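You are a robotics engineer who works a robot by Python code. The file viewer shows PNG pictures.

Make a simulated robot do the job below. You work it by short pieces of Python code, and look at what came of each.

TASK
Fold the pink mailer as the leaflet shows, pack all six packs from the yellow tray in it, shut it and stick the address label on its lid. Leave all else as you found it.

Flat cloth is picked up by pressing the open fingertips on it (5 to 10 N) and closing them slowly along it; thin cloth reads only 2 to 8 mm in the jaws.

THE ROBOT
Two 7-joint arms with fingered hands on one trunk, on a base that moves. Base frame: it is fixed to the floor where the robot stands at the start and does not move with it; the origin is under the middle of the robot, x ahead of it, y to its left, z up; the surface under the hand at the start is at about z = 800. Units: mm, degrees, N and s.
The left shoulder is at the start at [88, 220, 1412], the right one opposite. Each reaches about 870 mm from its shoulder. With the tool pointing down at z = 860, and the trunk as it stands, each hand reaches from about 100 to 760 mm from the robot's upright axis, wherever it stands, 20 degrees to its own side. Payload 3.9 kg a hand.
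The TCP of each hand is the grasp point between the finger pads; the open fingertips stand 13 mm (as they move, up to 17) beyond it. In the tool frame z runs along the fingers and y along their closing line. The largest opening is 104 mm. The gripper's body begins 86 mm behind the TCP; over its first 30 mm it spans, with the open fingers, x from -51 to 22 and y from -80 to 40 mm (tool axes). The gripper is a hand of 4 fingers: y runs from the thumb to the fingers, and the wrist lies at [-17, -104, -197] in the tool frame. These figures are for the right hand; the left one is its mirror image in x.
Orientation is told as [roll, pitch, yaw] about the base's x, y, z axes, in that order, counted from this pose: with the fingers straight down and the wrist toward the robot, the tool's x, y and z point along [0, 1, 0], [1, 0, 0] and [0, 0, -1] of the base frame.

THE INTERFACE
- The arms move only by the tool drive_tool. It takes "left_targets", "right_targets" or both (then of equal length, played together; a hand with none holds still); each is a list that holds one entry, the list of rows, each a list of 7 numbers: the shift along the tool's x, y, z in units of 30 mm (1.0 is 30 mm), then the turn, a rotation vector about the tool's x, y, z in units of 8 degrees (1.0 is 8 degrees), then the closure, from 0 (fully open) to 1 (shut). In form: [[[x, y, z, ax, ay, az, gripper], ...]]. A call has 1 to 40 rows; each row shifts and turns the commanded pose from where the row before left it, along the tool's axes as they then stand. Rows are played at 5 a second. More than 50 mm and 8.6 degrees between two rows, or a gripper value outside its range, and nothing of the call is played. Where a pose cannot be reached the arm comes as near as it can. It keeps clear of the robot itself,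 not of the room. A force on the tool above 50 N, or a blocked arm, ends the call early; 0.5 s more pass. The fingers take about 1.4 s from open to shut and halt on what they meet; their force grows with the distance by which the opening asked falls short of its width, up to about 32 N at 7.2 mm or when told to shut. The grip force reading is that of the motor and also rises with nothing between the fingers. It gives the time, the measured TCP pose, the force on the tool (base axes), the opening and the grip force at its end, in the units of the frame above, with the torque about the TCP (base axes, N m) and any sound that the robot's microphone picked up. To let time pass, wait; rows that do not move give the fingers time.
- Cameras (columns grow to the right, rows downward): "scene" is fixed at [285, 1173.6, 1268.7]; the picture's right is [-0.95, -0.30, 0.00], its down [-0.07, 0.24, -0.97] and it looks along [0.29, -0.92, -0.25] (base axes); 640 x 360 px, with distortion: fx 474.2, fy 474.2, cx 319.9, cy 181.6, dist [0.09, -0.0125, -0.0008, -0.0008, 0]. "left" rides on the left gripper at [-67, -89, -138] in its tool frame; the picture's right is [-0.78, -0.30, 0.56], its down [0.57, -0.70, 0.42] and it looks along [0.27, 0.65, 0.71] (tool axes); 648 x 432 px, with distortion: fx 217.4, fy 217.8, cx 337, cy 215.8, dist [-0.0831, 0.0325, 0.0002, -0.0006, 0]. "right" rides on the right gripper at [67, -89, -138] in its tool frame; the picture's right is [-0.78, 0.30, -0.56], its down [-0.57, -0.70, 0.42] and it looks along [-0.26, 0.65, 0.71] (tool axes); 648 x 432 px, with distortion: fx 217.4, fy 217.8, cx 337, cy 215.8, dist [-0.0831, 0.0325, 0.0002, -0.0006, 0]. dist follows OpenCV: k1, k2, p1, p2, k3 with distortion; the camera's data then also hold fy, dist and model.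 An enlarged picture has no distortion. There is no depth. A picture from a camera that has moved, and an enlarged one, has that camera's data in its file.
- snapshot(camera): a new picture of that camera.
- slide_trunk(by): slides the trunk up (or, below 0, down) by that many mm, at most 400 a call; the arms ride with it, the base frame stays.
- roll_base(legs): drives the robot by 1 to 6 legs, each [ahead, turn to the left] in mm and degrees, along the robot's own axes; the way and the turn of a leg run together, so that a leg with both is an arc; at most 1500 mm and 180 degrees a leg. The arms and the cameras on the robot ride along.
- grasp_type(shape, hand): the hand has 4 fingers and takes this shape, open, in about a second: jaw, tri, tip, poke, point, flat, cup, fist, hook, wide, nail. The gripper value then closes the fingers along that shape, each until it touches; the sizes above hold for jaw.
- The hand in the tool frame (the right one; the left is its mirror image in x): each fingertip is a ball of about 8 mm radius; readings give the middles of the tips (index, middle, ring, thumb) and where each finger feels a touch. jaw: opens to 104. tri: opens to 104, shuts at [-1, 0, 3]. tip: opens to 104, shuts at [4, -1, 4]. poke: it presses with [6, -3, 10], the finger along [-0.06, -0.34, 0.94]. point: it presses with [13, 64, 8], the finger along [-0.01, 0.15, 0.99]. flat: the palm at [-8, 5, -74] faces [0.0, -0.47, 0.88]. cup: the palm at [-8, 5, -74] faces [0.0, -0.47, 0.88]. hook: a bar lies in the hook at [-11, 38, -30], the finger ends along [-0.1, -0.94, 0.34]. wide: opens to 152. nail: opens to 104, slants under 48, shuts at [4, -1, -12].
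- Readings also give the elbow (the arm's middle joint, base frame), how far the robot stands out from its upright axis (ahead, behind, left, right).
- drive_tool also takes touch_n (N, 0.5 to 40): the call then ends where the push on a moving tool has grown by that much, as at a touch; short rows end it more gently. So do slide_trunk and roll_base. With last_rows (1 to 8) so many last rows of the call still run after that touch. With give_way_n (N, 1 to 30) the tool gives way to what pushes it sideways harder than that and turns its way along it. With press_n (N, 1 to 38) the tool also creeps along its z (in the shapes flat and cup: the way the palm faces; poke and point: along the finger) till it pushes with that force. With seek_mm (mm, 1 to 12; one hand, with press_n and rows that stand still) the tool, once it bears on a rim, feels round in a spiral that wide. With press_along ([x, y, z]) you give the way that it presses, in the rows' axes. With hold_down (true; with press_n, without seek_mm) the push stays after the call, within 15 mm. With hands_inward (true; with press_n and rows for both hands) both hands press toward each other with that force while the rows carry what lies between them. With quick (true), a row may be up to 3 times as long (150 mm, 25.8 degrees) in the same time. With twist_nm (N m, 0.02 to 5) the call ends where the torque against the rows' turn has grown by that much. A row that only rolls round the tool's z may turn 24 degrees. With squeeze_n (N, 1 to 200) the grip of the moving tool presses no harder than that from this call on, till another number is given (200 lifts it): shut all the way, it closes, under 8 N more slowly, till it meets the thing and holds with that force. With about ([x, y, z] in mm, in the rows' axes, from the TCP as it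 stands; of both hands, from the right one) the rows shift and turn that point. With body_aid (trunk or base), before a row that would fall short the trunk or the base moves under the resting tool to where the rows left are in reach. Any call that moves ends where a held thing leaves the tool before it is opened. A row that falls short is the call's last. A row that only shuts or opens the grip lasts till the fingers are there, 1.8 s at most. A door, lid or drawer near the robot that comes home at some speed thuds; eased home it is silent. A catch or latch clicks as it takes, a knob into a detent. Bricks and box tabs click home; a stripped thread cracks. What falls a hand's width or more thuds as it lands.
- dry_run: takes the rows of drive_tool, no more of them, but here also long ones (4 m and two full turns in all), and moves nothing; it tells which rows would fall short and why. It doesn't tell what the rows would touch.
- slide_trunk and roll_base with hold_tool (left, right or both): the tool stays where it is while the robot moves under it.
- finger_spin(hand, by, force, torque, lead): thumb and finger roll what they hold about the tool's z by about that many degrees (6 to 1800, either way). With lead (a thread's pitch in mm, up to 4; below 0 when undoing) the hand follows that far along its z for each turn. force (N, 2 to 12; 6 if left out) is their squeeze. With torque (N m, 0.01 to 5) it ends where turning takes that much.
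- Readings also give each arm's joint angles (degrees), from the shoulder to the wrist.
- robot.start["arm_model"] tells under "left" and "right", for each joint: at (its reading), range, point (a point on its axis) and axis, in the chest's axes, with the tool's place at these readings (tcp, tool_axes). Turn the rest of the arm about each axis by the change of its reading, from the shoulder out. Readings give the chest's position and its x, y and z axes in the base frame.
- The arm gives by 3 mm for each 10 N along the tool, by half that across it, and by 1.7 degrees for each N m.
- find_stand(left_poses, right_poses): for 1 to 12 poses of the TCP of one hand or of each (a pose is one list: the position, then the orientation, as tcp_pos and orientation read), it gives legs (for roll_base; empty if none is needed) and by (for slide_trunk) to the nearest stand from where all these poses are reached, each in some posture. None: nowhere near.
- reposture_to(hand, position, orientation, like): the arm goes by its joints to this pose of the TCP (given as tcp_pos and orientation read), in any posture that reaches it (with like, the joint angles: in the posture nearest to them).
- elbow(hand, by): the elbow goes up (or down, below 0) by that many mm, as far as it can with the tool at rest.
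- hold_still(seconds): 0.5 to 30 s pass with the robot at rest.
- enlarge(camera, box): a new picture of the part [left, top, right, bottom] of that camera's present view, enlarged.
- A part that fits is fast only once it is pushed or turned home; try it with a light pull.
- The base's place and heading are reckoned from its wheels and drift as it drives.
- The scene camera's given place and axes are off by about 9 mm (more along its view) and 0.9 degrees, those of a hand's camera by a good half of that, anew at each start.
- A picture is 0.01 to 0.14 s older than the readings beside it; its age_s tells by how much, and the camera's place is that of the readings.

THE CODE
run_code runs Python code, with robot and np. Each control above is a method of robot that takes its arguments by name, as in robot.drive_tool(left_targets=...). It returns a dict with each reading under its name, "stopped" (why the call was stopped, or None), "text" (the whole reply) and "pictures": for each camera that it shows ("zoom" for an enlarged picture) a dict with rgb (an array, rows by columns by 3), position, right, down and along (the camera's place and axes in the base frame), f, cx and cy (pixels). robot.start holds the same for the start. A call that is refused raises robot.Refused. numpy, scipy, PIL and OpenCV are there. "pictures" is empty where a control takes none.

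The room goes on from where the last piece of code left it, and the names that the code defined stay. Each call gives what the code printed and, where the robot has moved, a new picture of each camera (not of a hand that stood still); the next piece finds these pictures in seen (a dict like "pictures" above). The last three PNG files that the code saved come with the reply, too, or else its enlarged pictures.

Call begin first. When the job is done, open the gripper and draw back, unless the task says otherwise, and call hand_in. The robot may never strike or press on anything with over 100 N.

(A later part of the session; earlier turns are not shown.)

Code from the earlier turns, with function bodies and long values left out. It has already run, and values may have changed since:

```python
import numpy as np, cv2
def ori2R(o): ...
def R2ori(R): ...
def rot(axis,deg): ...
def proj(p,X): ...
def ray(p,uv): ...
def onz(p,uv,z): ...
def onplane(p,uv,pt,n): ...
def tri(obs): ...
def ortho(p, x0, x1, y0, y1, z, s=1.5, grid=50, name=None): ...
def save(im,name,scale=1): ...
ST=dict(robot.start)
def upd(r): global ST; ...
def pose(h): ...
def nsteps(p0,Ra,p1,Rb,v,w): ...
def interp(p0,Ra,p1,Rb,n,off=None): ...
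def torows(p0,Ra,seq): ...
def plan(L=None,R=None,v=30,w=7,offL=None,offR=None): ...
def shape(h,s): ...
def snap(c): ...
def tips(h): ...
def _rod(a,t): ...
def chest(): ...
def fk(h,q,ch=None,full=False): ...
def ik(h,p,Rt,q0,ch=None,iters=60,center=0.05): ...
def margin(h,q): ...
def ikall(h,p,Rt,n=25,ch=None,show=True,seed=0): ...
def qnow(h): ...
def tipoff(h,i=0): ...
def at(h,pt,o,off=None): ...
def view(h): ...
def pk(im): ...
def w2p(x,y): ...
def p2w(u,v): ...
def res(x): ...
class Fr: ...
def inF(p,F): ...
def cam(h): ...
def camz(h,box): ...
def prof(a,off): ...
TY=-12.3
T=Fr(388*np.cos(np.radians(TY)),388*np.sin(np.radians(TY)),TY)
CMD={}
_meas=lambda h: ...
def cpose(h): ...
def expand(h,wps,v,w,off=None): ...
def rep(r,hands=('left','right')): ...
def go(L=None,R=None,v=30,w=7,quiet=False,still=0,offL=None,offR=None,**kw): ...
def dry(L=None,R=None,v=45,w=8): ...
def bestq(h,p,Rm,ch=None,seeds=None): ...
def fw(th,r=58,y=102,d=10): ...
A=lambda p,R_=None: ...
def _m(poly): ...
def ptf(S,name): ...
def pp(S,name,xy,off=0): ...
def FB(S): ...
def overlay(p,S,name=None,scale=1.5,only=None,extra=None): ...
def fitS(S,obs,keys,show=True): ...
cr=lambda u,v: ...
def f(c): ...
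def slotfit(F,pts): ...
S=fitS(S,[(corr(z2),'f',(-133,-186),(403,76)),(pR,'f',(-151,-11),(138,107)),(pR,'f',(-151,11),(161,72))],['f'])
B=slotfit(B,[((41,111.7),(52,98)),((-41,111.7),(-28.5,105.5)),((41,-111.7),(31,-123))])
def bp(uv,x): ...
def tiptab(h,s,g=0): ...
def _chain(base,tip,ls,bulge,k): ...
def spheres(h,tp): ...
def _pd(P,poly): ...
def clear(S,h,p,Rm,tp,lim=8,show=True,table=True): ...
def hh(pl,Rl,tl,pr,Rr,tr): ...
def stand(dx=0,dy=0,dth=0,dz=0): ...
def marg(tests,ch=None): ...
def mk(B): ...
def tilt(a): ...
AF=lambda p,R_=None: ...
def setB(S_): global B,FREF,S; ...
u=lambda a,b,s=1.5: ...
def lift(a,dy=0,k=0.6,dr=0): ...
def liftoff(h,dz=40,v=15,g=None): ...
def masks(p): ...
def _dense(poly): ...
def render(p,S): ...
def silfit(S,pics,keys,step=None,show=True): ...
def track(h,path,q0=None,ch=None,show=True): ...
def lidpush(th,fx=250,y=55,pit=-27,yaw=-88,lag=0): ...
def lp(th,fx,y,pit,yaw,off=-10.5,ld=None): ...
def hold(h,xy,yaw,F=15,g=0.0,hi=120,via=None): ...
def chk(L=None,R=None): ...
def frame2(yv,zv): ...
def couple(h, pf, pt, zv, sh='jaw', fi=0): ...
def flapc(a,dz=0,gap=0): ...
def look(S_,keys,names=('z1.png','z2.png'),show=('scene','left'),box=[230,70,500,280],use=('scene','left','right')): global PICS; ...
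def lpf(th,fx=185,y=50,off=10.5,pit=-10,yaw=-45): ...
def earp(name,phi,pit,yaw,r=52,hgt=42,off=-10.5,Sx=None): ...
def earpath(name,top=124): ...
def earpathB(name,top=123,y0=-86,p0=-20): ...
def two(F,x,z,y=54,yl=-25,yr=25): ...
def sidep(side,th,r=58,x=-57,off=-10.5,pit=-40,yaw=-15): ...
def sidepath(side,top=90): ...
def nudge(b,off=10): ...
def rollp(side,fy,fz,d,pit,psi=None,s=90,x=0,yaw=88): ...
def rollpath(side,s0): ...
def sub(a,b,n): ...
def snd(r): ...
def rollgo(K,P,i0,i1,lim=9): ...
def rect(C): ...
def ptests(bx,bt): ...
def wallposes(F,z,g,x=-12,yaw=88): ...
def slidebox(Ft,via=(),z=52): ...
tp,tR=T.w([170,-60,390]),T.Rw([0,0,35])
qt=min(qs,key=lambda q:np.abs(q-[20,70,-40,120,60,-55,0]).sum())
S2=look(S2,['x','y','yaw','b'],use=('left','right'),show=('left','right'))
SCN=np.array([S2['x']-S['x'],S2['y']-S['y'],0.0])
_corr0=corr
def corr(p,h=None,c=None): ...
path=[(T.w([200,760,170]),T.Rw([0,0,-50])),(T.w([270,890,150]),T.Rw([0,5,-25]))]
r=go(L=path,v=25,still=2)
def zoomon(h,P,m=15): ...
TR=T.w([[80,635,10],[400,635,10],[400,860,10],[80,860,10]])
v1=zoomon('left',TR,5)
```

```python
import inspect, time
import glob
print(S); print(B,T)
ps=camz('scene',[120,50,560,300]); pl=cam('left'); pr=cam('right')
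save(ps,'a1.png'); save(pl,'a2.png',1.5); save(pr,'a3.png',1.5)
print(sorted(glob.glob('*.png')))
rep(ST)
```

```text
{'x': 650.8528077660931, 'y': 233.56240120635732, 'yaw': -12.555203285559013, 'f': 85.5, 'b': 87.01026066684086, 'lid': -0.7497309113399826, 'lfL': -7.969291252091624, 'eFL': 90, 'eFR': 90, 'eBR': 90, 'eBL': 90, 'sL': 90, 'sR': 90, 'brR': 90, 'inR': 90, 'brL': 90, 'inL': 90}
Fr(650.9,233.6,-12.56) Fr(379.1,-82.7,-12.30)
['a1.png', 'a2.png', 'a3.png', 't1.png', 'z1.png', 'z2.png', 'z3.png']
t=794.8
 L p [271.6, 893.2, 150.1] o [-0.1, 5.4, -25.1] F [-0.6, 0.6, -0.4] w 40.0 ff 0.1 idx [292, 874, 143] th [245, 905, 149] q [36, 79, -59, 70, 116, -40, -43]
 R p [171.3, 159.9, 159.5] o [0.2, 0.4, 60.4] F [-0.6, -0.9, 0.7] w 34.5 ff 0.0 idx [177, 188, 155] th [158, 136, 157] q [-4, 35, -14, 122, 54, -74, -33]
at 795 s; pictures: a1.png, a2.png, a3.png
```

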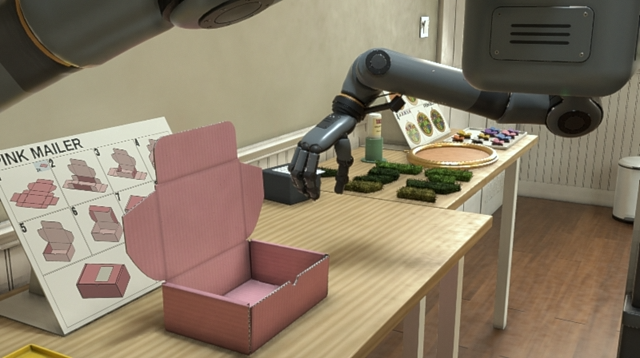

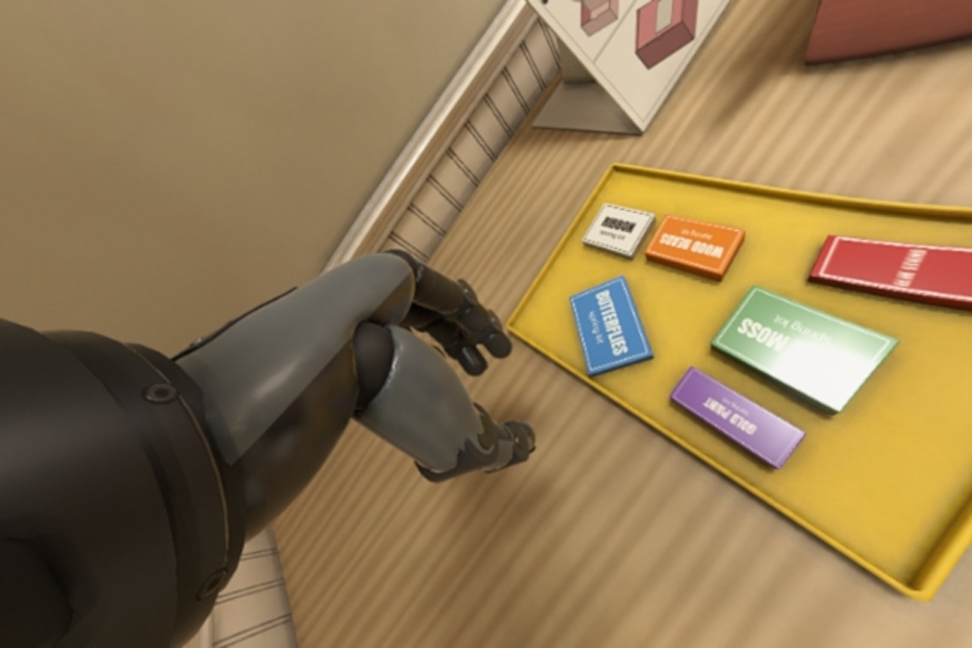

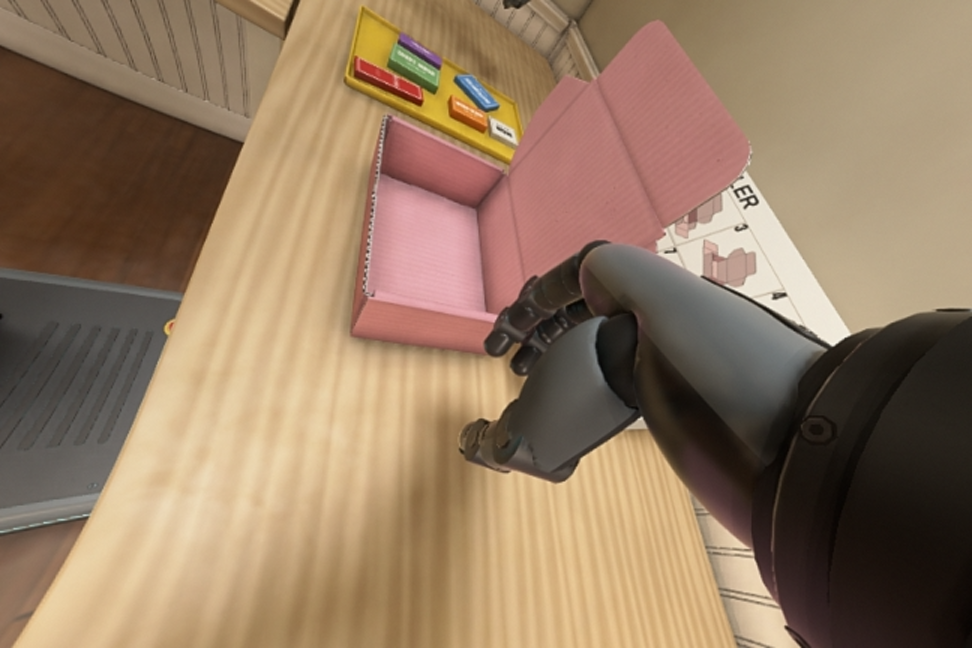

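```python
ortho(inF(pl,T),50,420,610,890,18,2.2,20,'a1.png')
shape('left','tri')
TT={}
for g in (0,0.1,0.2,0.3,0.45,0.6,0.72):
    r=go(L=[(None,None,g)],still=2,quiet=True)
    TT[g]=np.array(ST['left_fingertips']); print(g,ST['left_width'],np.round(TT[g],1).tolist())
```

```text
0 96.1 [[-11.8, 59.0, 3.1], [10.8, 59.4, 3.7], [30.1, -7.0, -54.4], [-0.3, -59.7, 1.2]]
0.1 93.4 [[-11.7, 54.7, 3.7], [10.6, 54.1, 3.9], [30.1, -7.0, -54.4], [0.8, -56.1, 2.2]]
0.2 84.3 [[-10.9, 48.6, 4.3], [9.8, 47.5, 3.6], [30.1, -7.0, -54.4], [-0.4, -49.2, 2.5]]
0.3 72.2 [[-10.6, 43.8, 3.5], [10.6, 44.6, 3.7], [30.1, -7.0, -54.4], [-0.2, -44.0, 2.1]]
0.45 56.5 [[-9.8, 36.2, 4.0], [11.4, 35.7, 4.1], [30.1, -7.0, -54.4], [-0.4, -36.7, 3.3]]
0.6 40.4 [[-8.1, 28.0, 3.6], [10.3, 28.6, 4.0], [30.1, -7.0, -54.4], [-0.1, -30.2, 3.1]]
0.72 30.2 [[-8.9, 22.2, 3.5], [10.9, 21.8, 3.1], [30.1, -7.0, -54.4], [0.8, -22.8, 2.8]]
at 805 s; pictures: scene, left, a1.png
```

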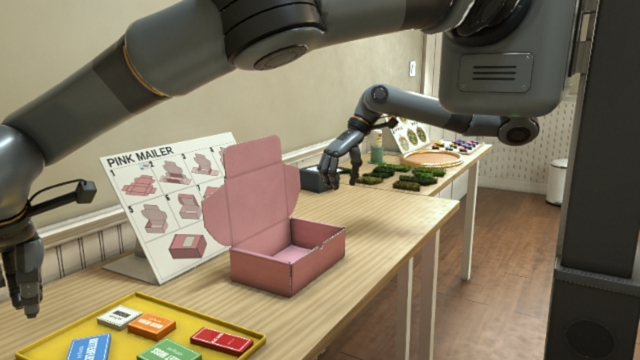

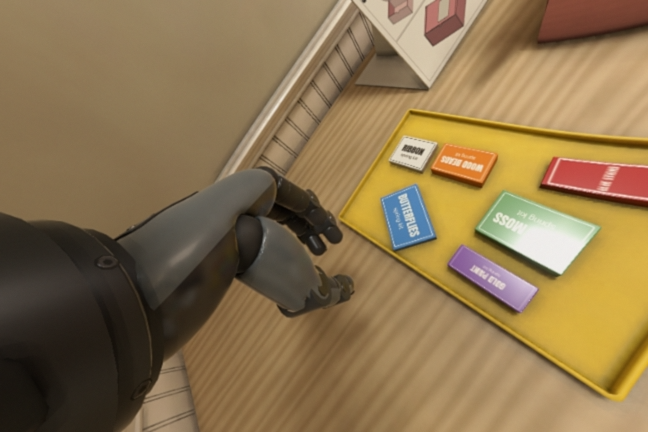

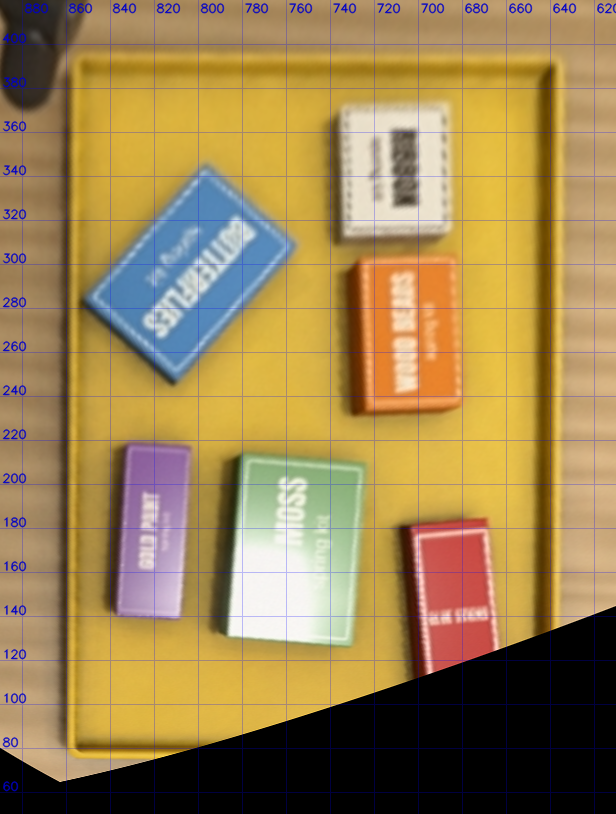

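```python
gw=lambda w: float(np.clip(1-w/104,0,1))
PK={'green':dict(c=(170,758),a=-4.5,w=84,h=17,to=(0,60),ya=0,z0=0),
    'red':dict(c=(134,682),a=-85,w=35,h=13,to=(3,-58),ya=-90,z0=0),
    'purple':dict(c=(179,821),a=-3,w=79,h=17,to=(0,-58),ya=0,z0=13),
    'blue':dict(c=(295,804),a=-42,w=83,h=13,to=(0,-3),ya=0,z0=0),
    'orange':dict(c=(259,705),a=-89,w=44,h=19,to=(0,56),ya=0,z0=17),
    'white':dict(c=(343,711),a=1,w=58,h=15,to=(0,-3),ya=0,z0=13)}
for n,k in PK.items():
    print(n)
    for z in (16.5+k['z0'],60,100,130):
        for ww in (k['w']+10,):
            clear(S,'left',B.w([*k['to'],z]),B.Rw([0,0,k['ya']]),tiptab('left','tri',gw(ww)),lim=15,table=False)
```

```text
green
    {'base': (1, 'midT'), 'f': (6, 'th2'), 'b': (6, 'mid2'), 'eFL': (15, 'ring2'), 'eBL': (10, 'ring0'), 'sL': (13, 'ring0'), 'brL': (6, 'ring0'), 'inL': (6, 'ring0')}
    {'f': (9, 'th2'), 'b': (8, 'mid2'), 'lid': (8, 'mid2'), 'brL': (15, 'ring1'), 'inL': (15, 'ring1')}
    {'lid': (10, 'mid2')}
    {'lid': (12, 'mid2')}
red
    {'base': (1, 'midT'), 'eFR': (-3, 'idx1'), 'eBR': (-7, 'mid1'), 'sR': (-3, 'mid1'), 'brR': (1, 'mid0'), 'inR': (-10, 'mid1')}
    {'eFR': (6, 'idx2'), 'eBR': (3, 'mid2'), 'sR': (2, 'mid1'), 'brR': (-4, 'mid1'), 'inR': (-4, 'mid1')}
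    {}
    {}
purple
    {'base': (14, 'midT'), 'f': (8, 'th2'), 'b': (8, 'mid2'), 'lid': (10, 'mid1')}
    {'f': (10, 'th2'), 'b': (9, 'mid2'), 'lid': (9, 'mid1')}
    {'lid': (12, 'mid2')}
    {'lid': (14, 'mid2')}
blue
    {'base': (1, 'midT'), 'f': (6, 'th2'), 'b': (6, 'mid2')}
    {'f': (10, 'th2'), 'b': (8, 'mid2'), 'lid': (9, 'mid2')}
    {'lid': (11, 'mid2')}
    {'lid': (13, 'mid2')}
orange
    {'b': (14, 'mid1'), 'brL': (12, 'ring0'), 'inL': (12, 'ring0')}
    {}
    {}
    {}
white
    {'base': (14, 'midT'), 'f': (14, 'th2'), 'b': (11, 'mid1'), 'lid': (14, 'mid1')}
    {'lid': (13, 'mid1')}
    {}
    {}
at 805 s; pictures: none, as the robot has not moved
```

```python
PK['red']['to']=(4,0); PK['purple']['to']=(0,0); PK['blue']['to']=(0,-58); PK['white']['to']=(0,-58); PK['green']['to']=(0,58); PK['orange']['to']=(0,58)
clear(S,'left',B.w([4,0,16.5]),B.Rw([0,0,-90]),tiptab('left','tri',gw(45)),lim=15,table=False)
L=[(T.w([134,684,75]),T.Rw([0,0,-85]),gw(44))]
chk(L=L+[(T.w([134,684,16]),None),(T.w([134,684,130]),None),(B.w([-10,0,130]),B.Rw([0,0,-90])),(B.w([4,0,16]),None)])
r=go(L=L,v=30,still=1)
pl=cam('left'); ortho(inF(pl,T),50,260,610,830,16,3,20,'a1.png');
```

```text
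{'base': (1, 'midT'), 'lid': (14, 'wrist'), 'lfL': (14, 'wrist')}
t=807.3
 L p [135.9, 684.6, 77.4] o [0.1, 0.0, -85.3] F [-0.6, -0.5, 0.4] w 44.3 ff 0.0 idx [129, 653, 73] th [134, 715, 74] q [25, 79, -58, 99, 119, -46, -86]
  !! left off by 3.1 mm 0.3 deg [1.9 0.6 2.4]
at 807 s; pictures: scene, left, a1.png
```

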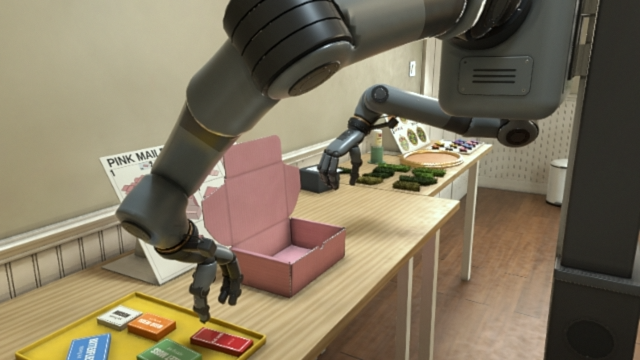

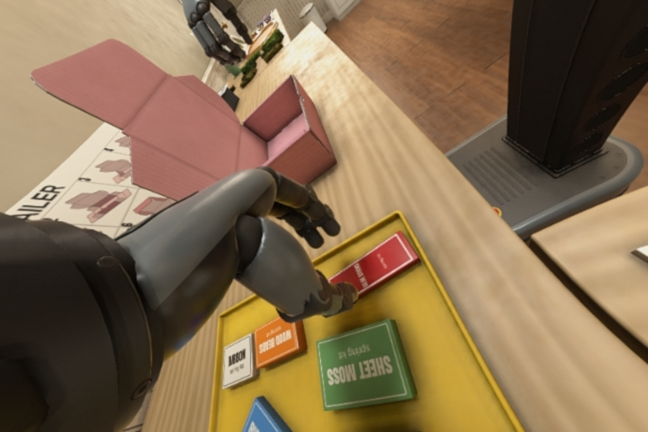

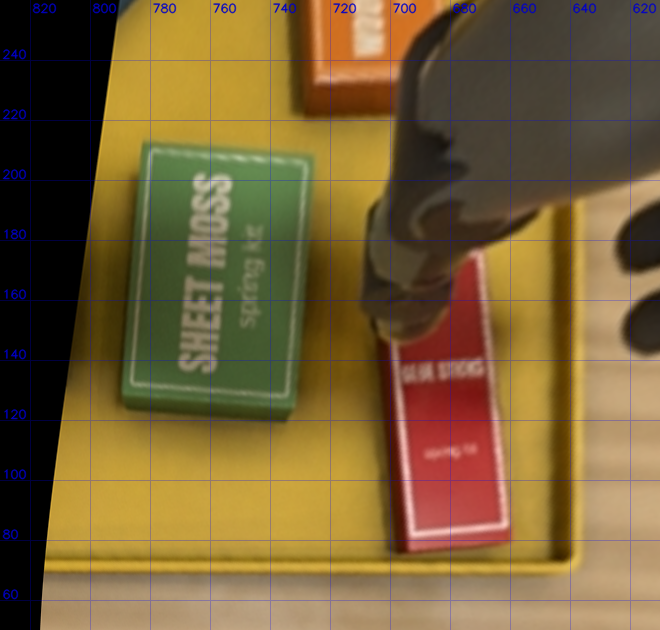

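```python
def pick(n,c=None,a=None,z=16.5,ex=10,sq=8,lift=130):
    k=PK[n]; c=c or k['c']; a=k['a'] if a is None else a
    Rm=T.Rw([0,0,a]); g=gw(k['w']+ex)
    r=go(L=[(T.w([*c,45]),Rm,g)],v=20,still=2,quiet=True)
    if r['stopped']: raise Exception('stop')
    r=go(L=[(T.w([*c,z]),None)],v=5,touch_n=3,still=1)
    if r['stopped']: raise Exception('touch on the way down')
    r=go(L=[(None,None,1.0)],still=1,squeeze_n=sq)
    print('tips',np.round(T.l(tips('left')),1).tolist())
    r=go(L=[(T.w([*c,z+16]),None)],v=8,quiet=True)
    r=go(L=[(T.w([*c,lift]),None)],v=25,still=3)
    return r
r=pick('red',c=(133,683))
```

```text
t=809.9
 L p [135.8, 685.0, 16.9] o [-0.1, -0.1, -84.9] F [-0.0, 0.2, 0.5] w 45.3 ff 0.1 idx [129, 653, 13] th [133, 716, 13] q [24, 70, -61, 88, 118, -45, -92]
  !! left off by 3.5 mm 0.2 deg [2.8 2.  0.4]
t=811.2
 L p [135.8, 685.0, 17.1] o [-0.1, -0.1, -84.9] F [-0.1, -0.5, 0.1] w 34.3 ff 8.4 idx [129, 660, 13] th [133, 710, 15] q [24, 70, -61, 88, 118, -45, -92]
  * left_touch: [[-8.6, 17.7, 3.3], [11.4, 17.7, 3.5], -, [0.4, -17.4, 1.9]]
  !! left off by 3.5 mm 0.2 deg [2.8 2.  0.6]
tips [[129.1, 660.2, 12.8], [149.6, 662.7, 14.4], [164.9, 694.8, 73.7], [133.4, 710.2, 15.3]]
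t=813.5
 L p [135.5, 683.6, 131.0] o [-0.1, -0.1, -84.9] F [-0.2, -0.2, 0.0] w 34.1 ff 7.6 idx [129, 659, 127] th [133, 709, 129] q [26, 86, -56, 106, 122, -47, -83]
  * left_touch: [[-9.9, 18.6, 3.4], [10.7, 17.8, 4.0], -, [-0.7, -18.2, 2.2]]
  !! left off by 2.7 mm 0.2 deg [2.5 0.6 1. ]
at 814 s; pictures: scene, left
```

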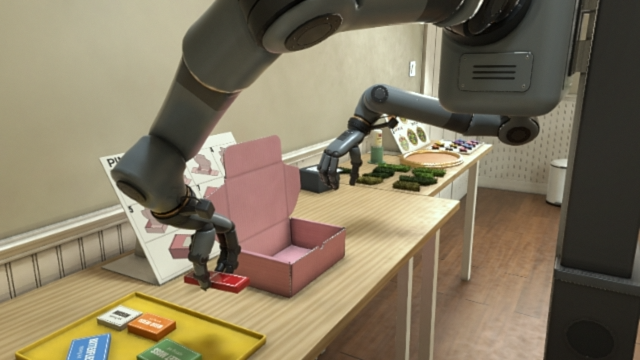

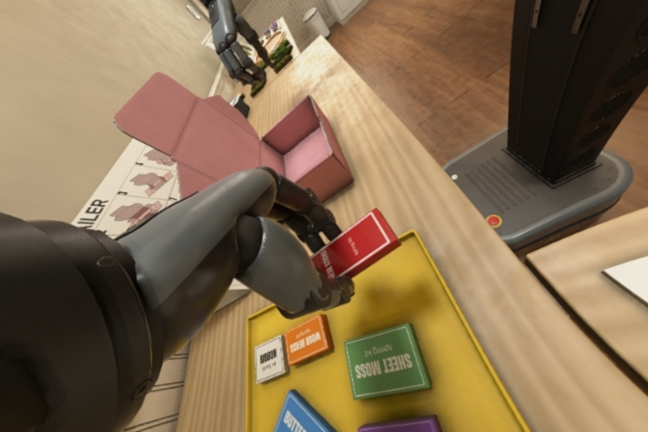

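```python
CMD.clear()
ps=cam('scene')
p,Rm=pose('left')
_,_,pts,axs=fk('left',qnow('left'),None,True)
print(np.round(T.l(pts)), np.round(axs@T.R,2))
w=T.l(pts[5])
for uv in [(112,175),(128,183),(186,170),(140,205)]:
    print(uv,np.round(T.l(onplane(ps,[uv],T.w(w),T.R[:,1])),0))
pr=cam('right'); save(pr,'a1.png',1.5)
tgt=B.w([0,0,16.5]); q=track if False else None
q,e,a=ik('left',tgt,B.Rw([0,0,-90]),qnow('left')); _,_,pts,axs=fk('left',q,None,True); print(np.round(q),np.round(B.l(pts)),np.round(axs@B.R,2))
print(np.round(pp(S,'lid',[(150,0),(225,0),(300,0)])),np.round(pp(S,'lfL',[(217,172),(270,172)])))
```

```text
[[-212.  506.  558.]
 [-203.  574.  560.]
 [-190.  660.  557.]
 [-134.  856.  536.]
 [ -39.  838.  478.]
 [ 142.  791.  327.]
 [ 145.  758.  283.]] [[ 0.   -0.96 -0.3 ]
 [ 0.9  -0.13  0.42]
 [-0.15 -0.99  0.03]
 [-0.52  0.05 -0.86]
 [-0.77  0.41  0.49]
 [-0.05 -0.8   0.6 ]
 [-0.05  0.6   0.8 ]]
(112, 175) [[209. 791. 316.]]
(128, 183) [[178. 791. 308.]]
(186, 170) [[ 69. 791. 339.]]
(140, 205) [[159. 791. 280.]]
[ 35.  31. -64.  83.  76. -46. -50.] [[-411.  137.  558.]
 [-400.  205.  561.]
 [-352.  246.  501.]
 [-226.  317.  356.]
 [-151.  248.  306.]
 [  17.  104.  213.]
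 [  17.   71.  169.]] [[ 0.01 -0.96 -0.3 ]
 [ 0.82 -0.16  0.55]
 [-0.55 -0.47  0.69]
 [-0.68 -0.23 -0.7 ]
 [-0.55  0.78  0.28]
 [-0.64 -0.62  0.46]
 [-0.    0.6   0.8 ]]
[[ 80.   0.  75.]
 [ 85.   0. 150.]
 [ 90.   0. 225.]] [[ 93. 171. 142.]
 [ 97. 171. 195.]]
at 814 s; pictures: a1.png
```

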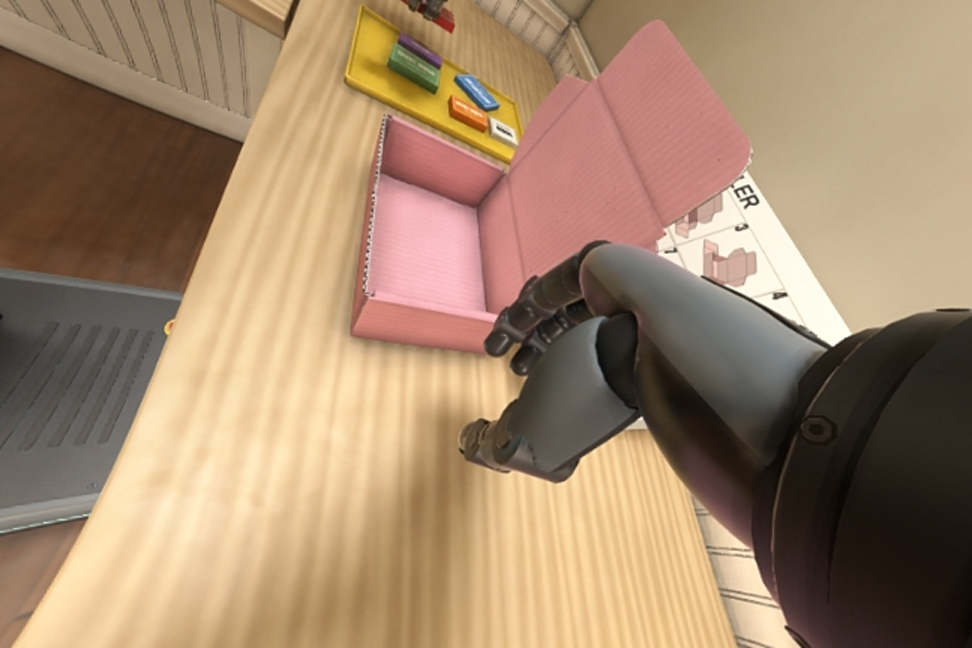

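```python
Rp=B.Rw(rot([0,1,0],-4)@ori2R([0,0,-87]))
L=[(B.w([-25,200,135]),Rp),(B.w([-20,0,135]),None),(B.w([3,0,105]),None)]
chk(L=L+[(B.w([3,0,19]),None)])
r=go(L=L,v=28,still=2)
S2=look(S,['x','y','yaw'],show=('scene','right'))
```

```text
t=817.3
 L p [200.2, 367.2, 105.2] o [3.9, 0.1, -87.1] F [0.6, 0.1, 0.4] w 34.1 ff 8.1 idx [193, 343, 100] th [199, 392, 103] q [44, 46, -73, 103, 70, -40, -29]
  * left_touch: [[-9.2, 18.4, 2.5], [11.1, 18.1, 3.7], -, [0.3, -17.6, 2.3]]
{'x': 651.5, 'y': 234.8, 'yaw': -13.1}
at 817 s; pictures: scene, left, z1.png, z2.png
```

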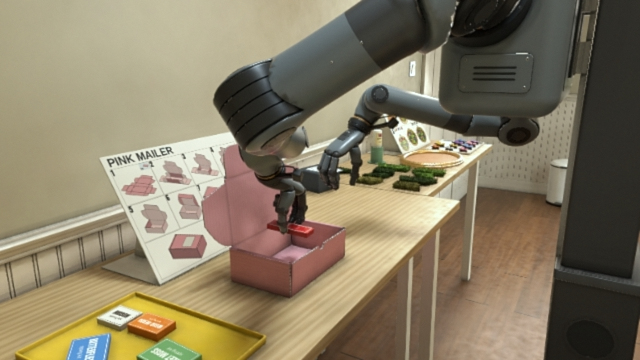

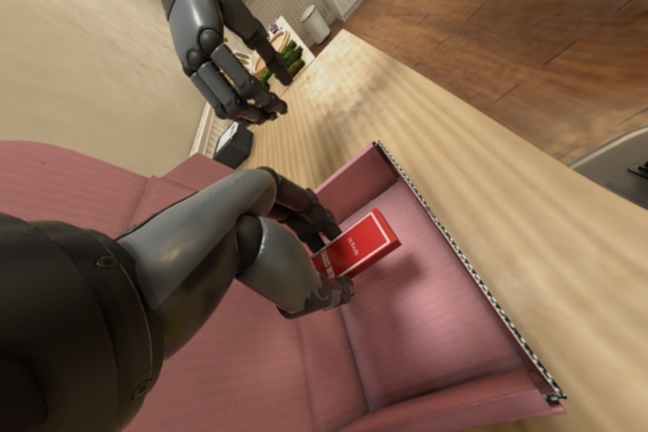

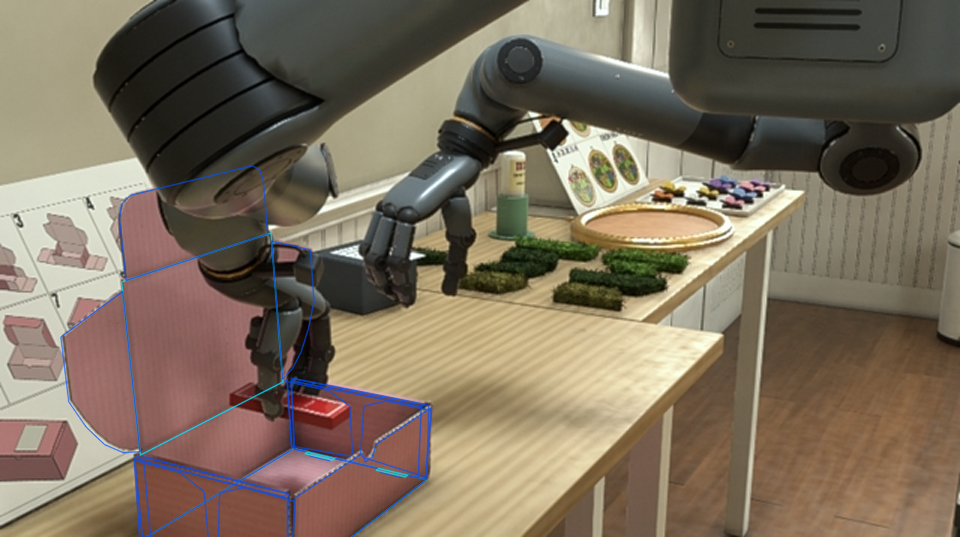

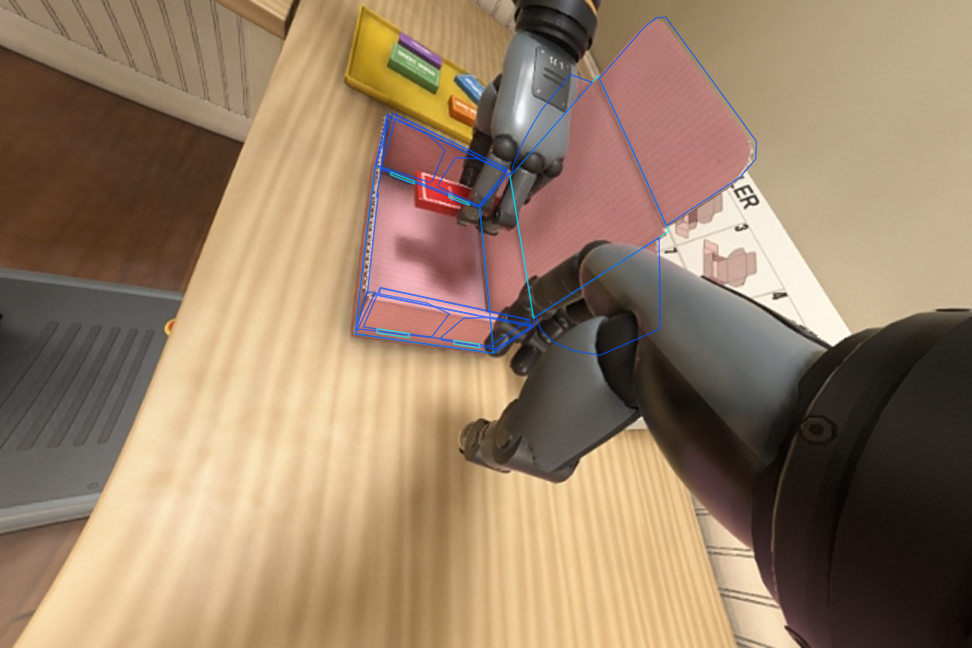

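```python
def place(n,xy,z,Rm=None,ex=10,up=130,back=-15):
    k=PK[n]
    r=go(L=[(B.w([*xy,z+18]),Rm)],v=14,still=1,quiet=True)
    if r['stopped']: raise Exception('stop')
    r=go(L=[(B.w([*xy,z-4]),None)],v=3,touch_n=2,quiet=2)
    print('down at',np.round(B.l(pose('left')[0]),1),r['stopped'] and r['stopped'][:60],ST['left_ft_force'])
    CMD.clear()
    r=go(L=[(None,None,gw(k['w']+ex))],still=2,quiet=True)
    p=B.l(pose('left')[0])
    r=go(L=[(B.w([p[0],p[1],p[2]+16]),None)],v=8,quiet=True)
    r=go(L=[(B.w([p[0],p[1],100]),None),(B.w([p[0]+back,p[1],up]),None)],v=22,still=1)
    return r
r=place('red',(7,0),18,ex=12)
save(cam('right'),'a1.png',1.5)
```

```text
down at [ 5.5  0.9 15.9] stopped in row 8 (left hand): the force on the tool changed  [0.8, 0.6, 1.2]
t=825.8
 L p [188.0, 367.8, 131.3] o [3.8, 0.2, -87.1] F [-0.1, -0.5, -0.4] w 47.2 ff 0.1 idx [180, 336, 126] th [186, 400, 128] q [44, 49, -72, 110, 68, -42, -25]
at 826 s; pictures: scene, left, a1.png
```

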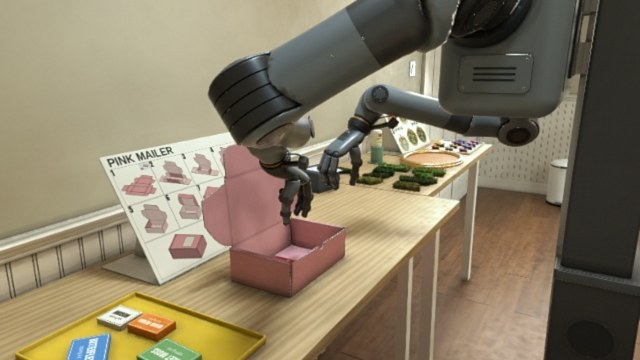

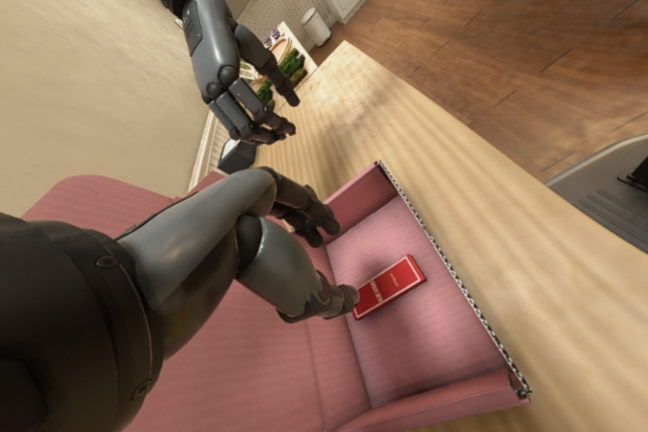

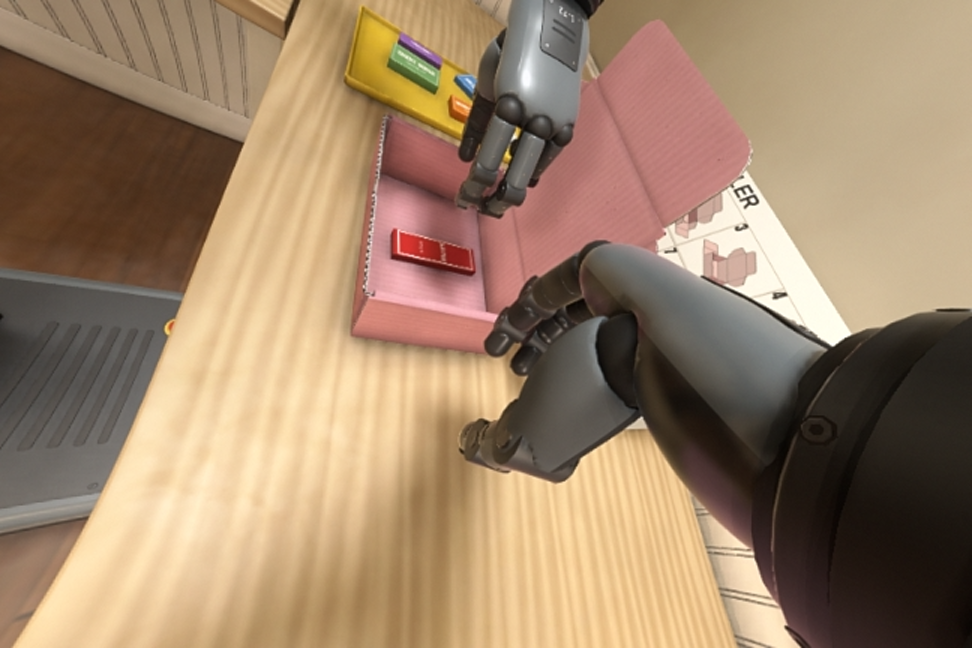

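```python
ortho(inF(cam('left'),B),-100,100,-130,130,16,2.5,20,'a2.png')
L=[(B.w([-25,200,140]),None),(T.w([169,758,130]),T.Rw([0,0,-4.5]),gw(97)),(T.w([169,758,70]),None)]
chk(L=L+[(T.w([169,758,16]),None)])
r=go(L=L,v=32,w=8,still=2); print('elbow',np.round(T.l(ST['left_elbow'])))
CMD.clear()
pl=cam('left'); ortho(inF(pl,T),60,400,640,880,20,2.2,20,'a1.png');
```

```text
t=830.3
 L p [170.9, 757.8, 70.6] o [-0.3, -0.2, -4.6] F [-0.2, -0.0, 0.2] w 92.7 ff 0.0 idx [225, 741, 67] th [115, 763, 68] q [-11, 71, -34, 104, 22, -24, 49]
elbow [-227.  842.  449.]
at 830 s; pictures: scene, left, a2.png, a1.png
```

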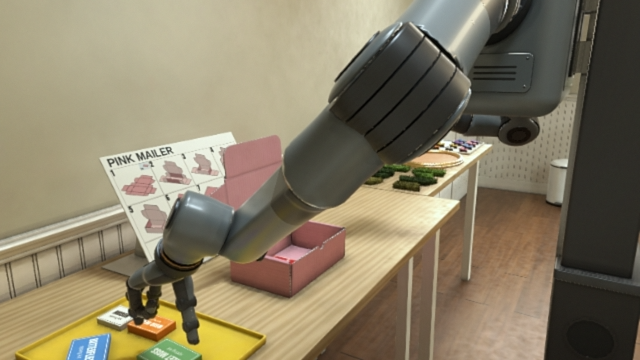

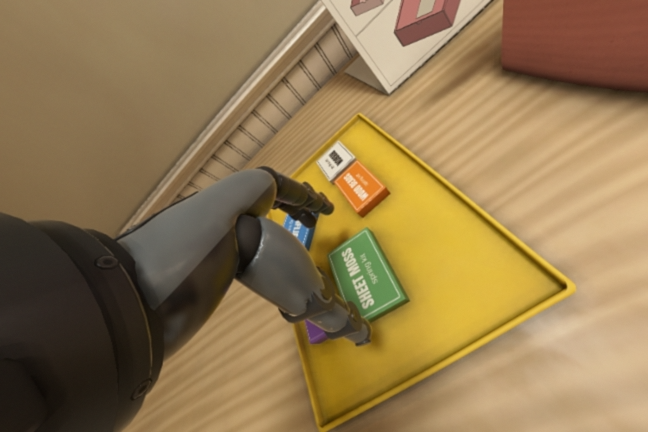

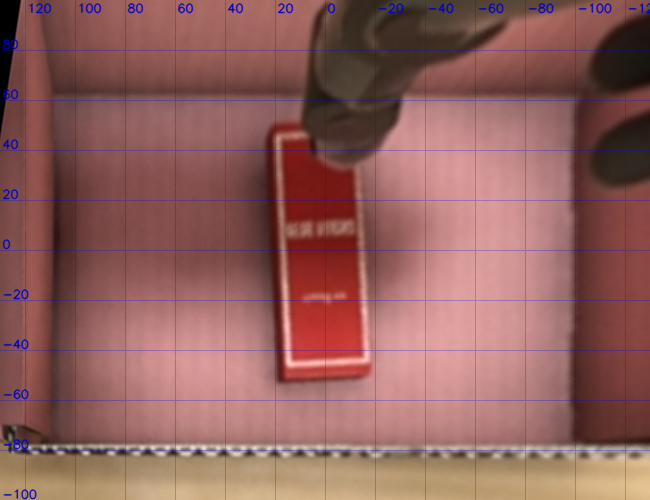

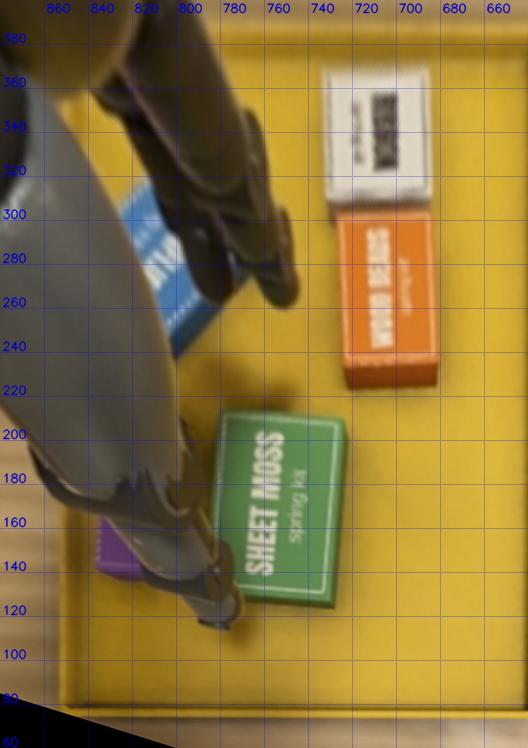

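```python
r=pick('green',c=(170,757),ex=17)
L=[(B.w([-25,220,135]),B.Rw([0,0,0])),(B.w([-15,58,135]),None),(B.w([0,58,100]),None)]
chk(L=L+[(B.w([0,58,16]),None)])
r=go(L=L,v=28,still=2); CMD.clear()
S2=look(S,[],show=('scene','right'))
```

```text
t=832.8
 L p [169.7, 757.5, 17.4] o [0.2, 0.1, -4.7] F [0.3, 0.4, 0.3] w 95.4 ff 0.0 idx [226, 741, 14] th [111, 762, 16] q [-8, 62, -37, 94, 18, -21, 46]
t=834.1
 L p [169.8, 757.6, 17.8] o [0.3, 0.1, -4.7] F [-0.1, 0.2, -0.1] w 80.0 ff 7.9 idx [220, 742, 13] th [124, 763, 15] q [-8, 62, -37, 94, 18, -21, 46]
  * left_touch: [[-12.2, 45.3, 0.0], [12.1, 45.5, 4.5], -, [-0.2, -39.5, 3.1]]
tips [[219.7, 742.2, 13.5], [221.4, 763.8, 13.6], [165.4, 787.8, 75.1], [123.7, 762.6, 14.9]]
t=836.4
 L p [167.8, 757.1, 130.4] o [0.2, 0.1, -4.7] F [-0.1, 0.1, -0.2] w 80.5 ff 7.8 idx [217, 741, 126] th [122, 760, 128] q [-15, 83, -29, 114, 26, -26, 54]
  * left_touch: [[-12.8, 44.3, 1.2], [10.5, 44.4, 4.2], -, [0.1, -40.2, 2.3]]
t=840.0
 L p [197.2, 423.7, 99.1] o [0.2, 0.0, -0.4] F [-0.1, -0.3, 0.8] w 80.1 ff 8.0 idx [247, 412, 95] th [151, 424, 96] q [12, 33, -57, 108, -6, -70, 67]
  * left_touch: [[-11.8, 44.9, 0.9], [11.0, 45.9, 4.4], -, [0.2, -39.6, 3.2]]
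at 840 s; pictures: scene, left, z1.png, z2.png
```

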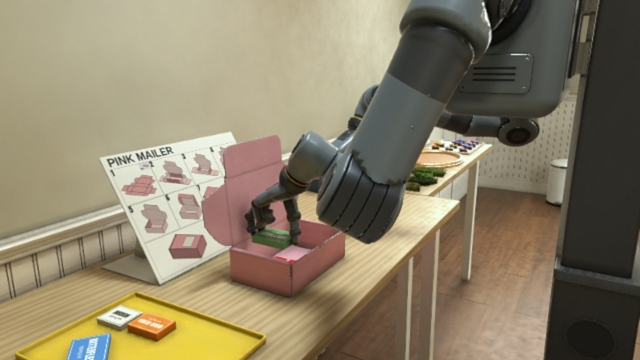

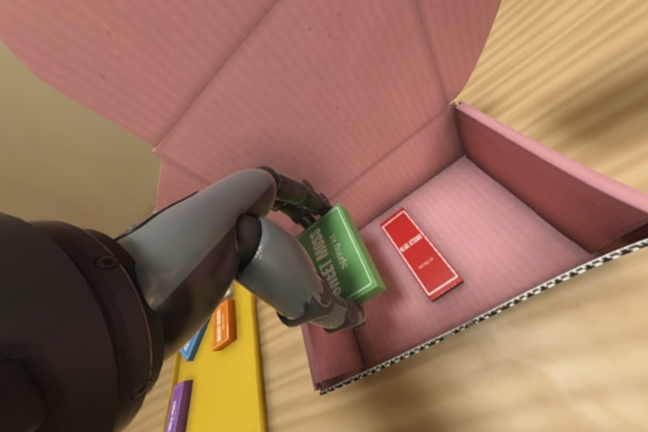

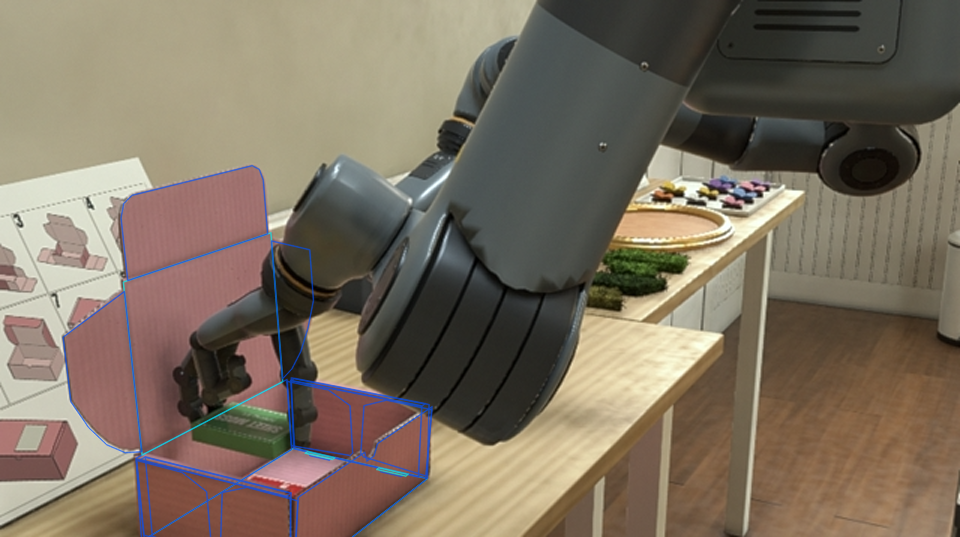

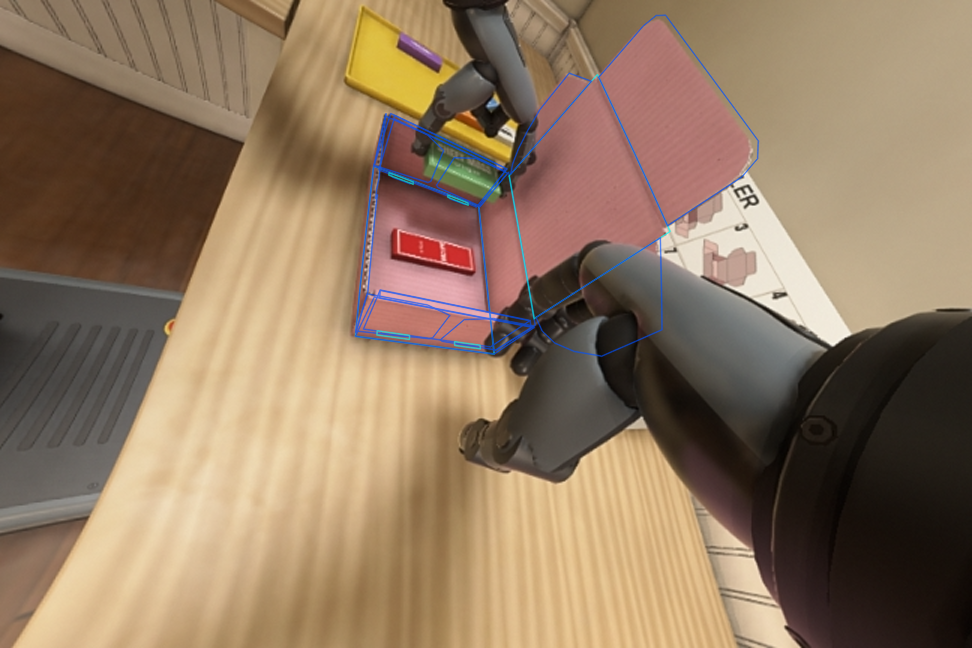

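```python
go(L=[(B.w([-3,57,95]),None)],quiet=True)
r=place('green',(-3,57),17,ex=11)
save(cam('right'),'a1.png',1.5)
ortho(inF(cam('left'),B),-100,100,-130,130,3,2.5,20,'a2.png');
```

```text
down at [-3.  60.4 16.1] stopped in row 8 (left hand): the force on the tool changed  [0.5, 0.1, 0.0]
t=848.1
 L p [179.8, 427.3, 130.2] o [0.1, -0.1, -0.4] F [-0.0, 0.6, 0.4] w 93.4 ff 0.0 idx [233, 415, 125] th [124, 428, 128] q [11, 35, -56, 116, -6, -75, 66]
at 848 s; pictures: scene, left, a1.png, a2.png
```

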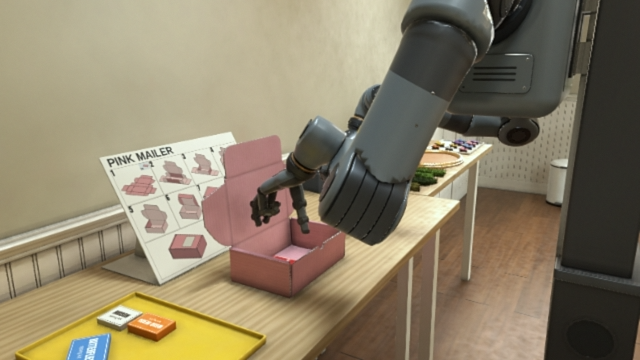

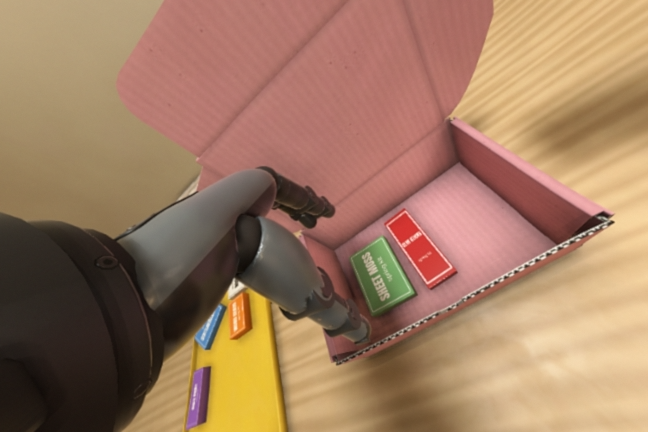

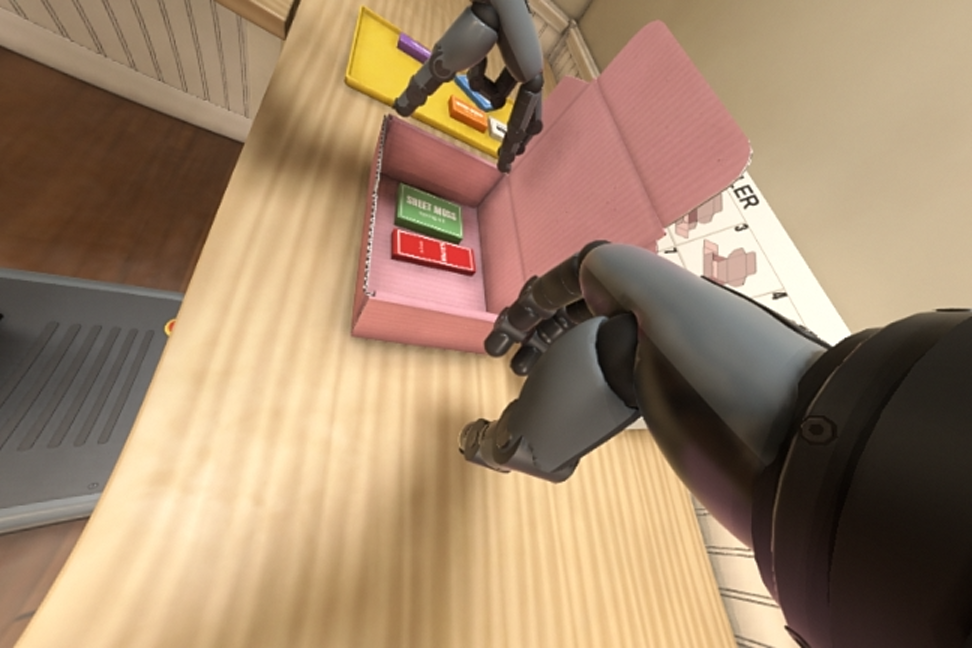

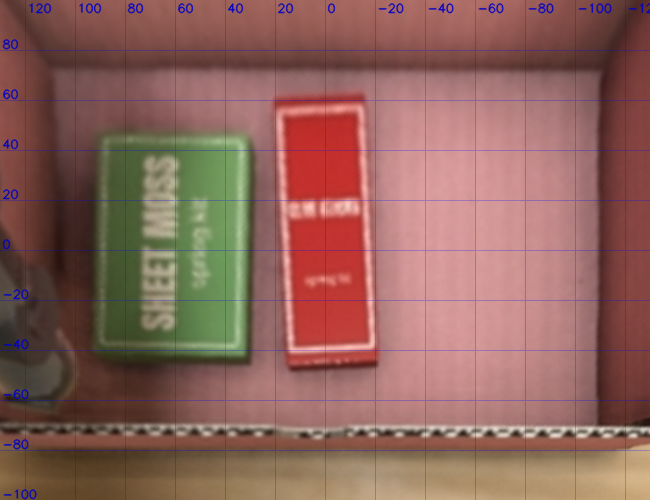

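```python
CMD.clear()
L=[(B.w([-25,220,140]),None),(T.w([230,760,130]),T.Rw([0,0,-30]),gw(97)),(T.w([296,803,70]),T.Rw([0,0,-42]))]
chk(L=L+[(T.w([296,803,16]),None)])
r=go(L=L,v=32,w=8,still=2); print('elbow',np.round(T.l(ST['left_elbow'])))
CMD.clear()
pl=cam('left'); ortho(inF(pl,T),160,400,660,880,16,3,20,'a1.png');
```

```text
t=852.0
 L p [296.0, 802.2, 71.5] o [0.1, 0.4, -42.0] F [-0.6, -0.3, 0.0] w 96.0 ff 0.0 idx [329, 758, 67] th [254, 841, 70] q [31, 60, -46, 60, 110, -44, -63]
elbow [-68. 801. 437.]
at 852 s; pictures: scene, left, a1.png
```

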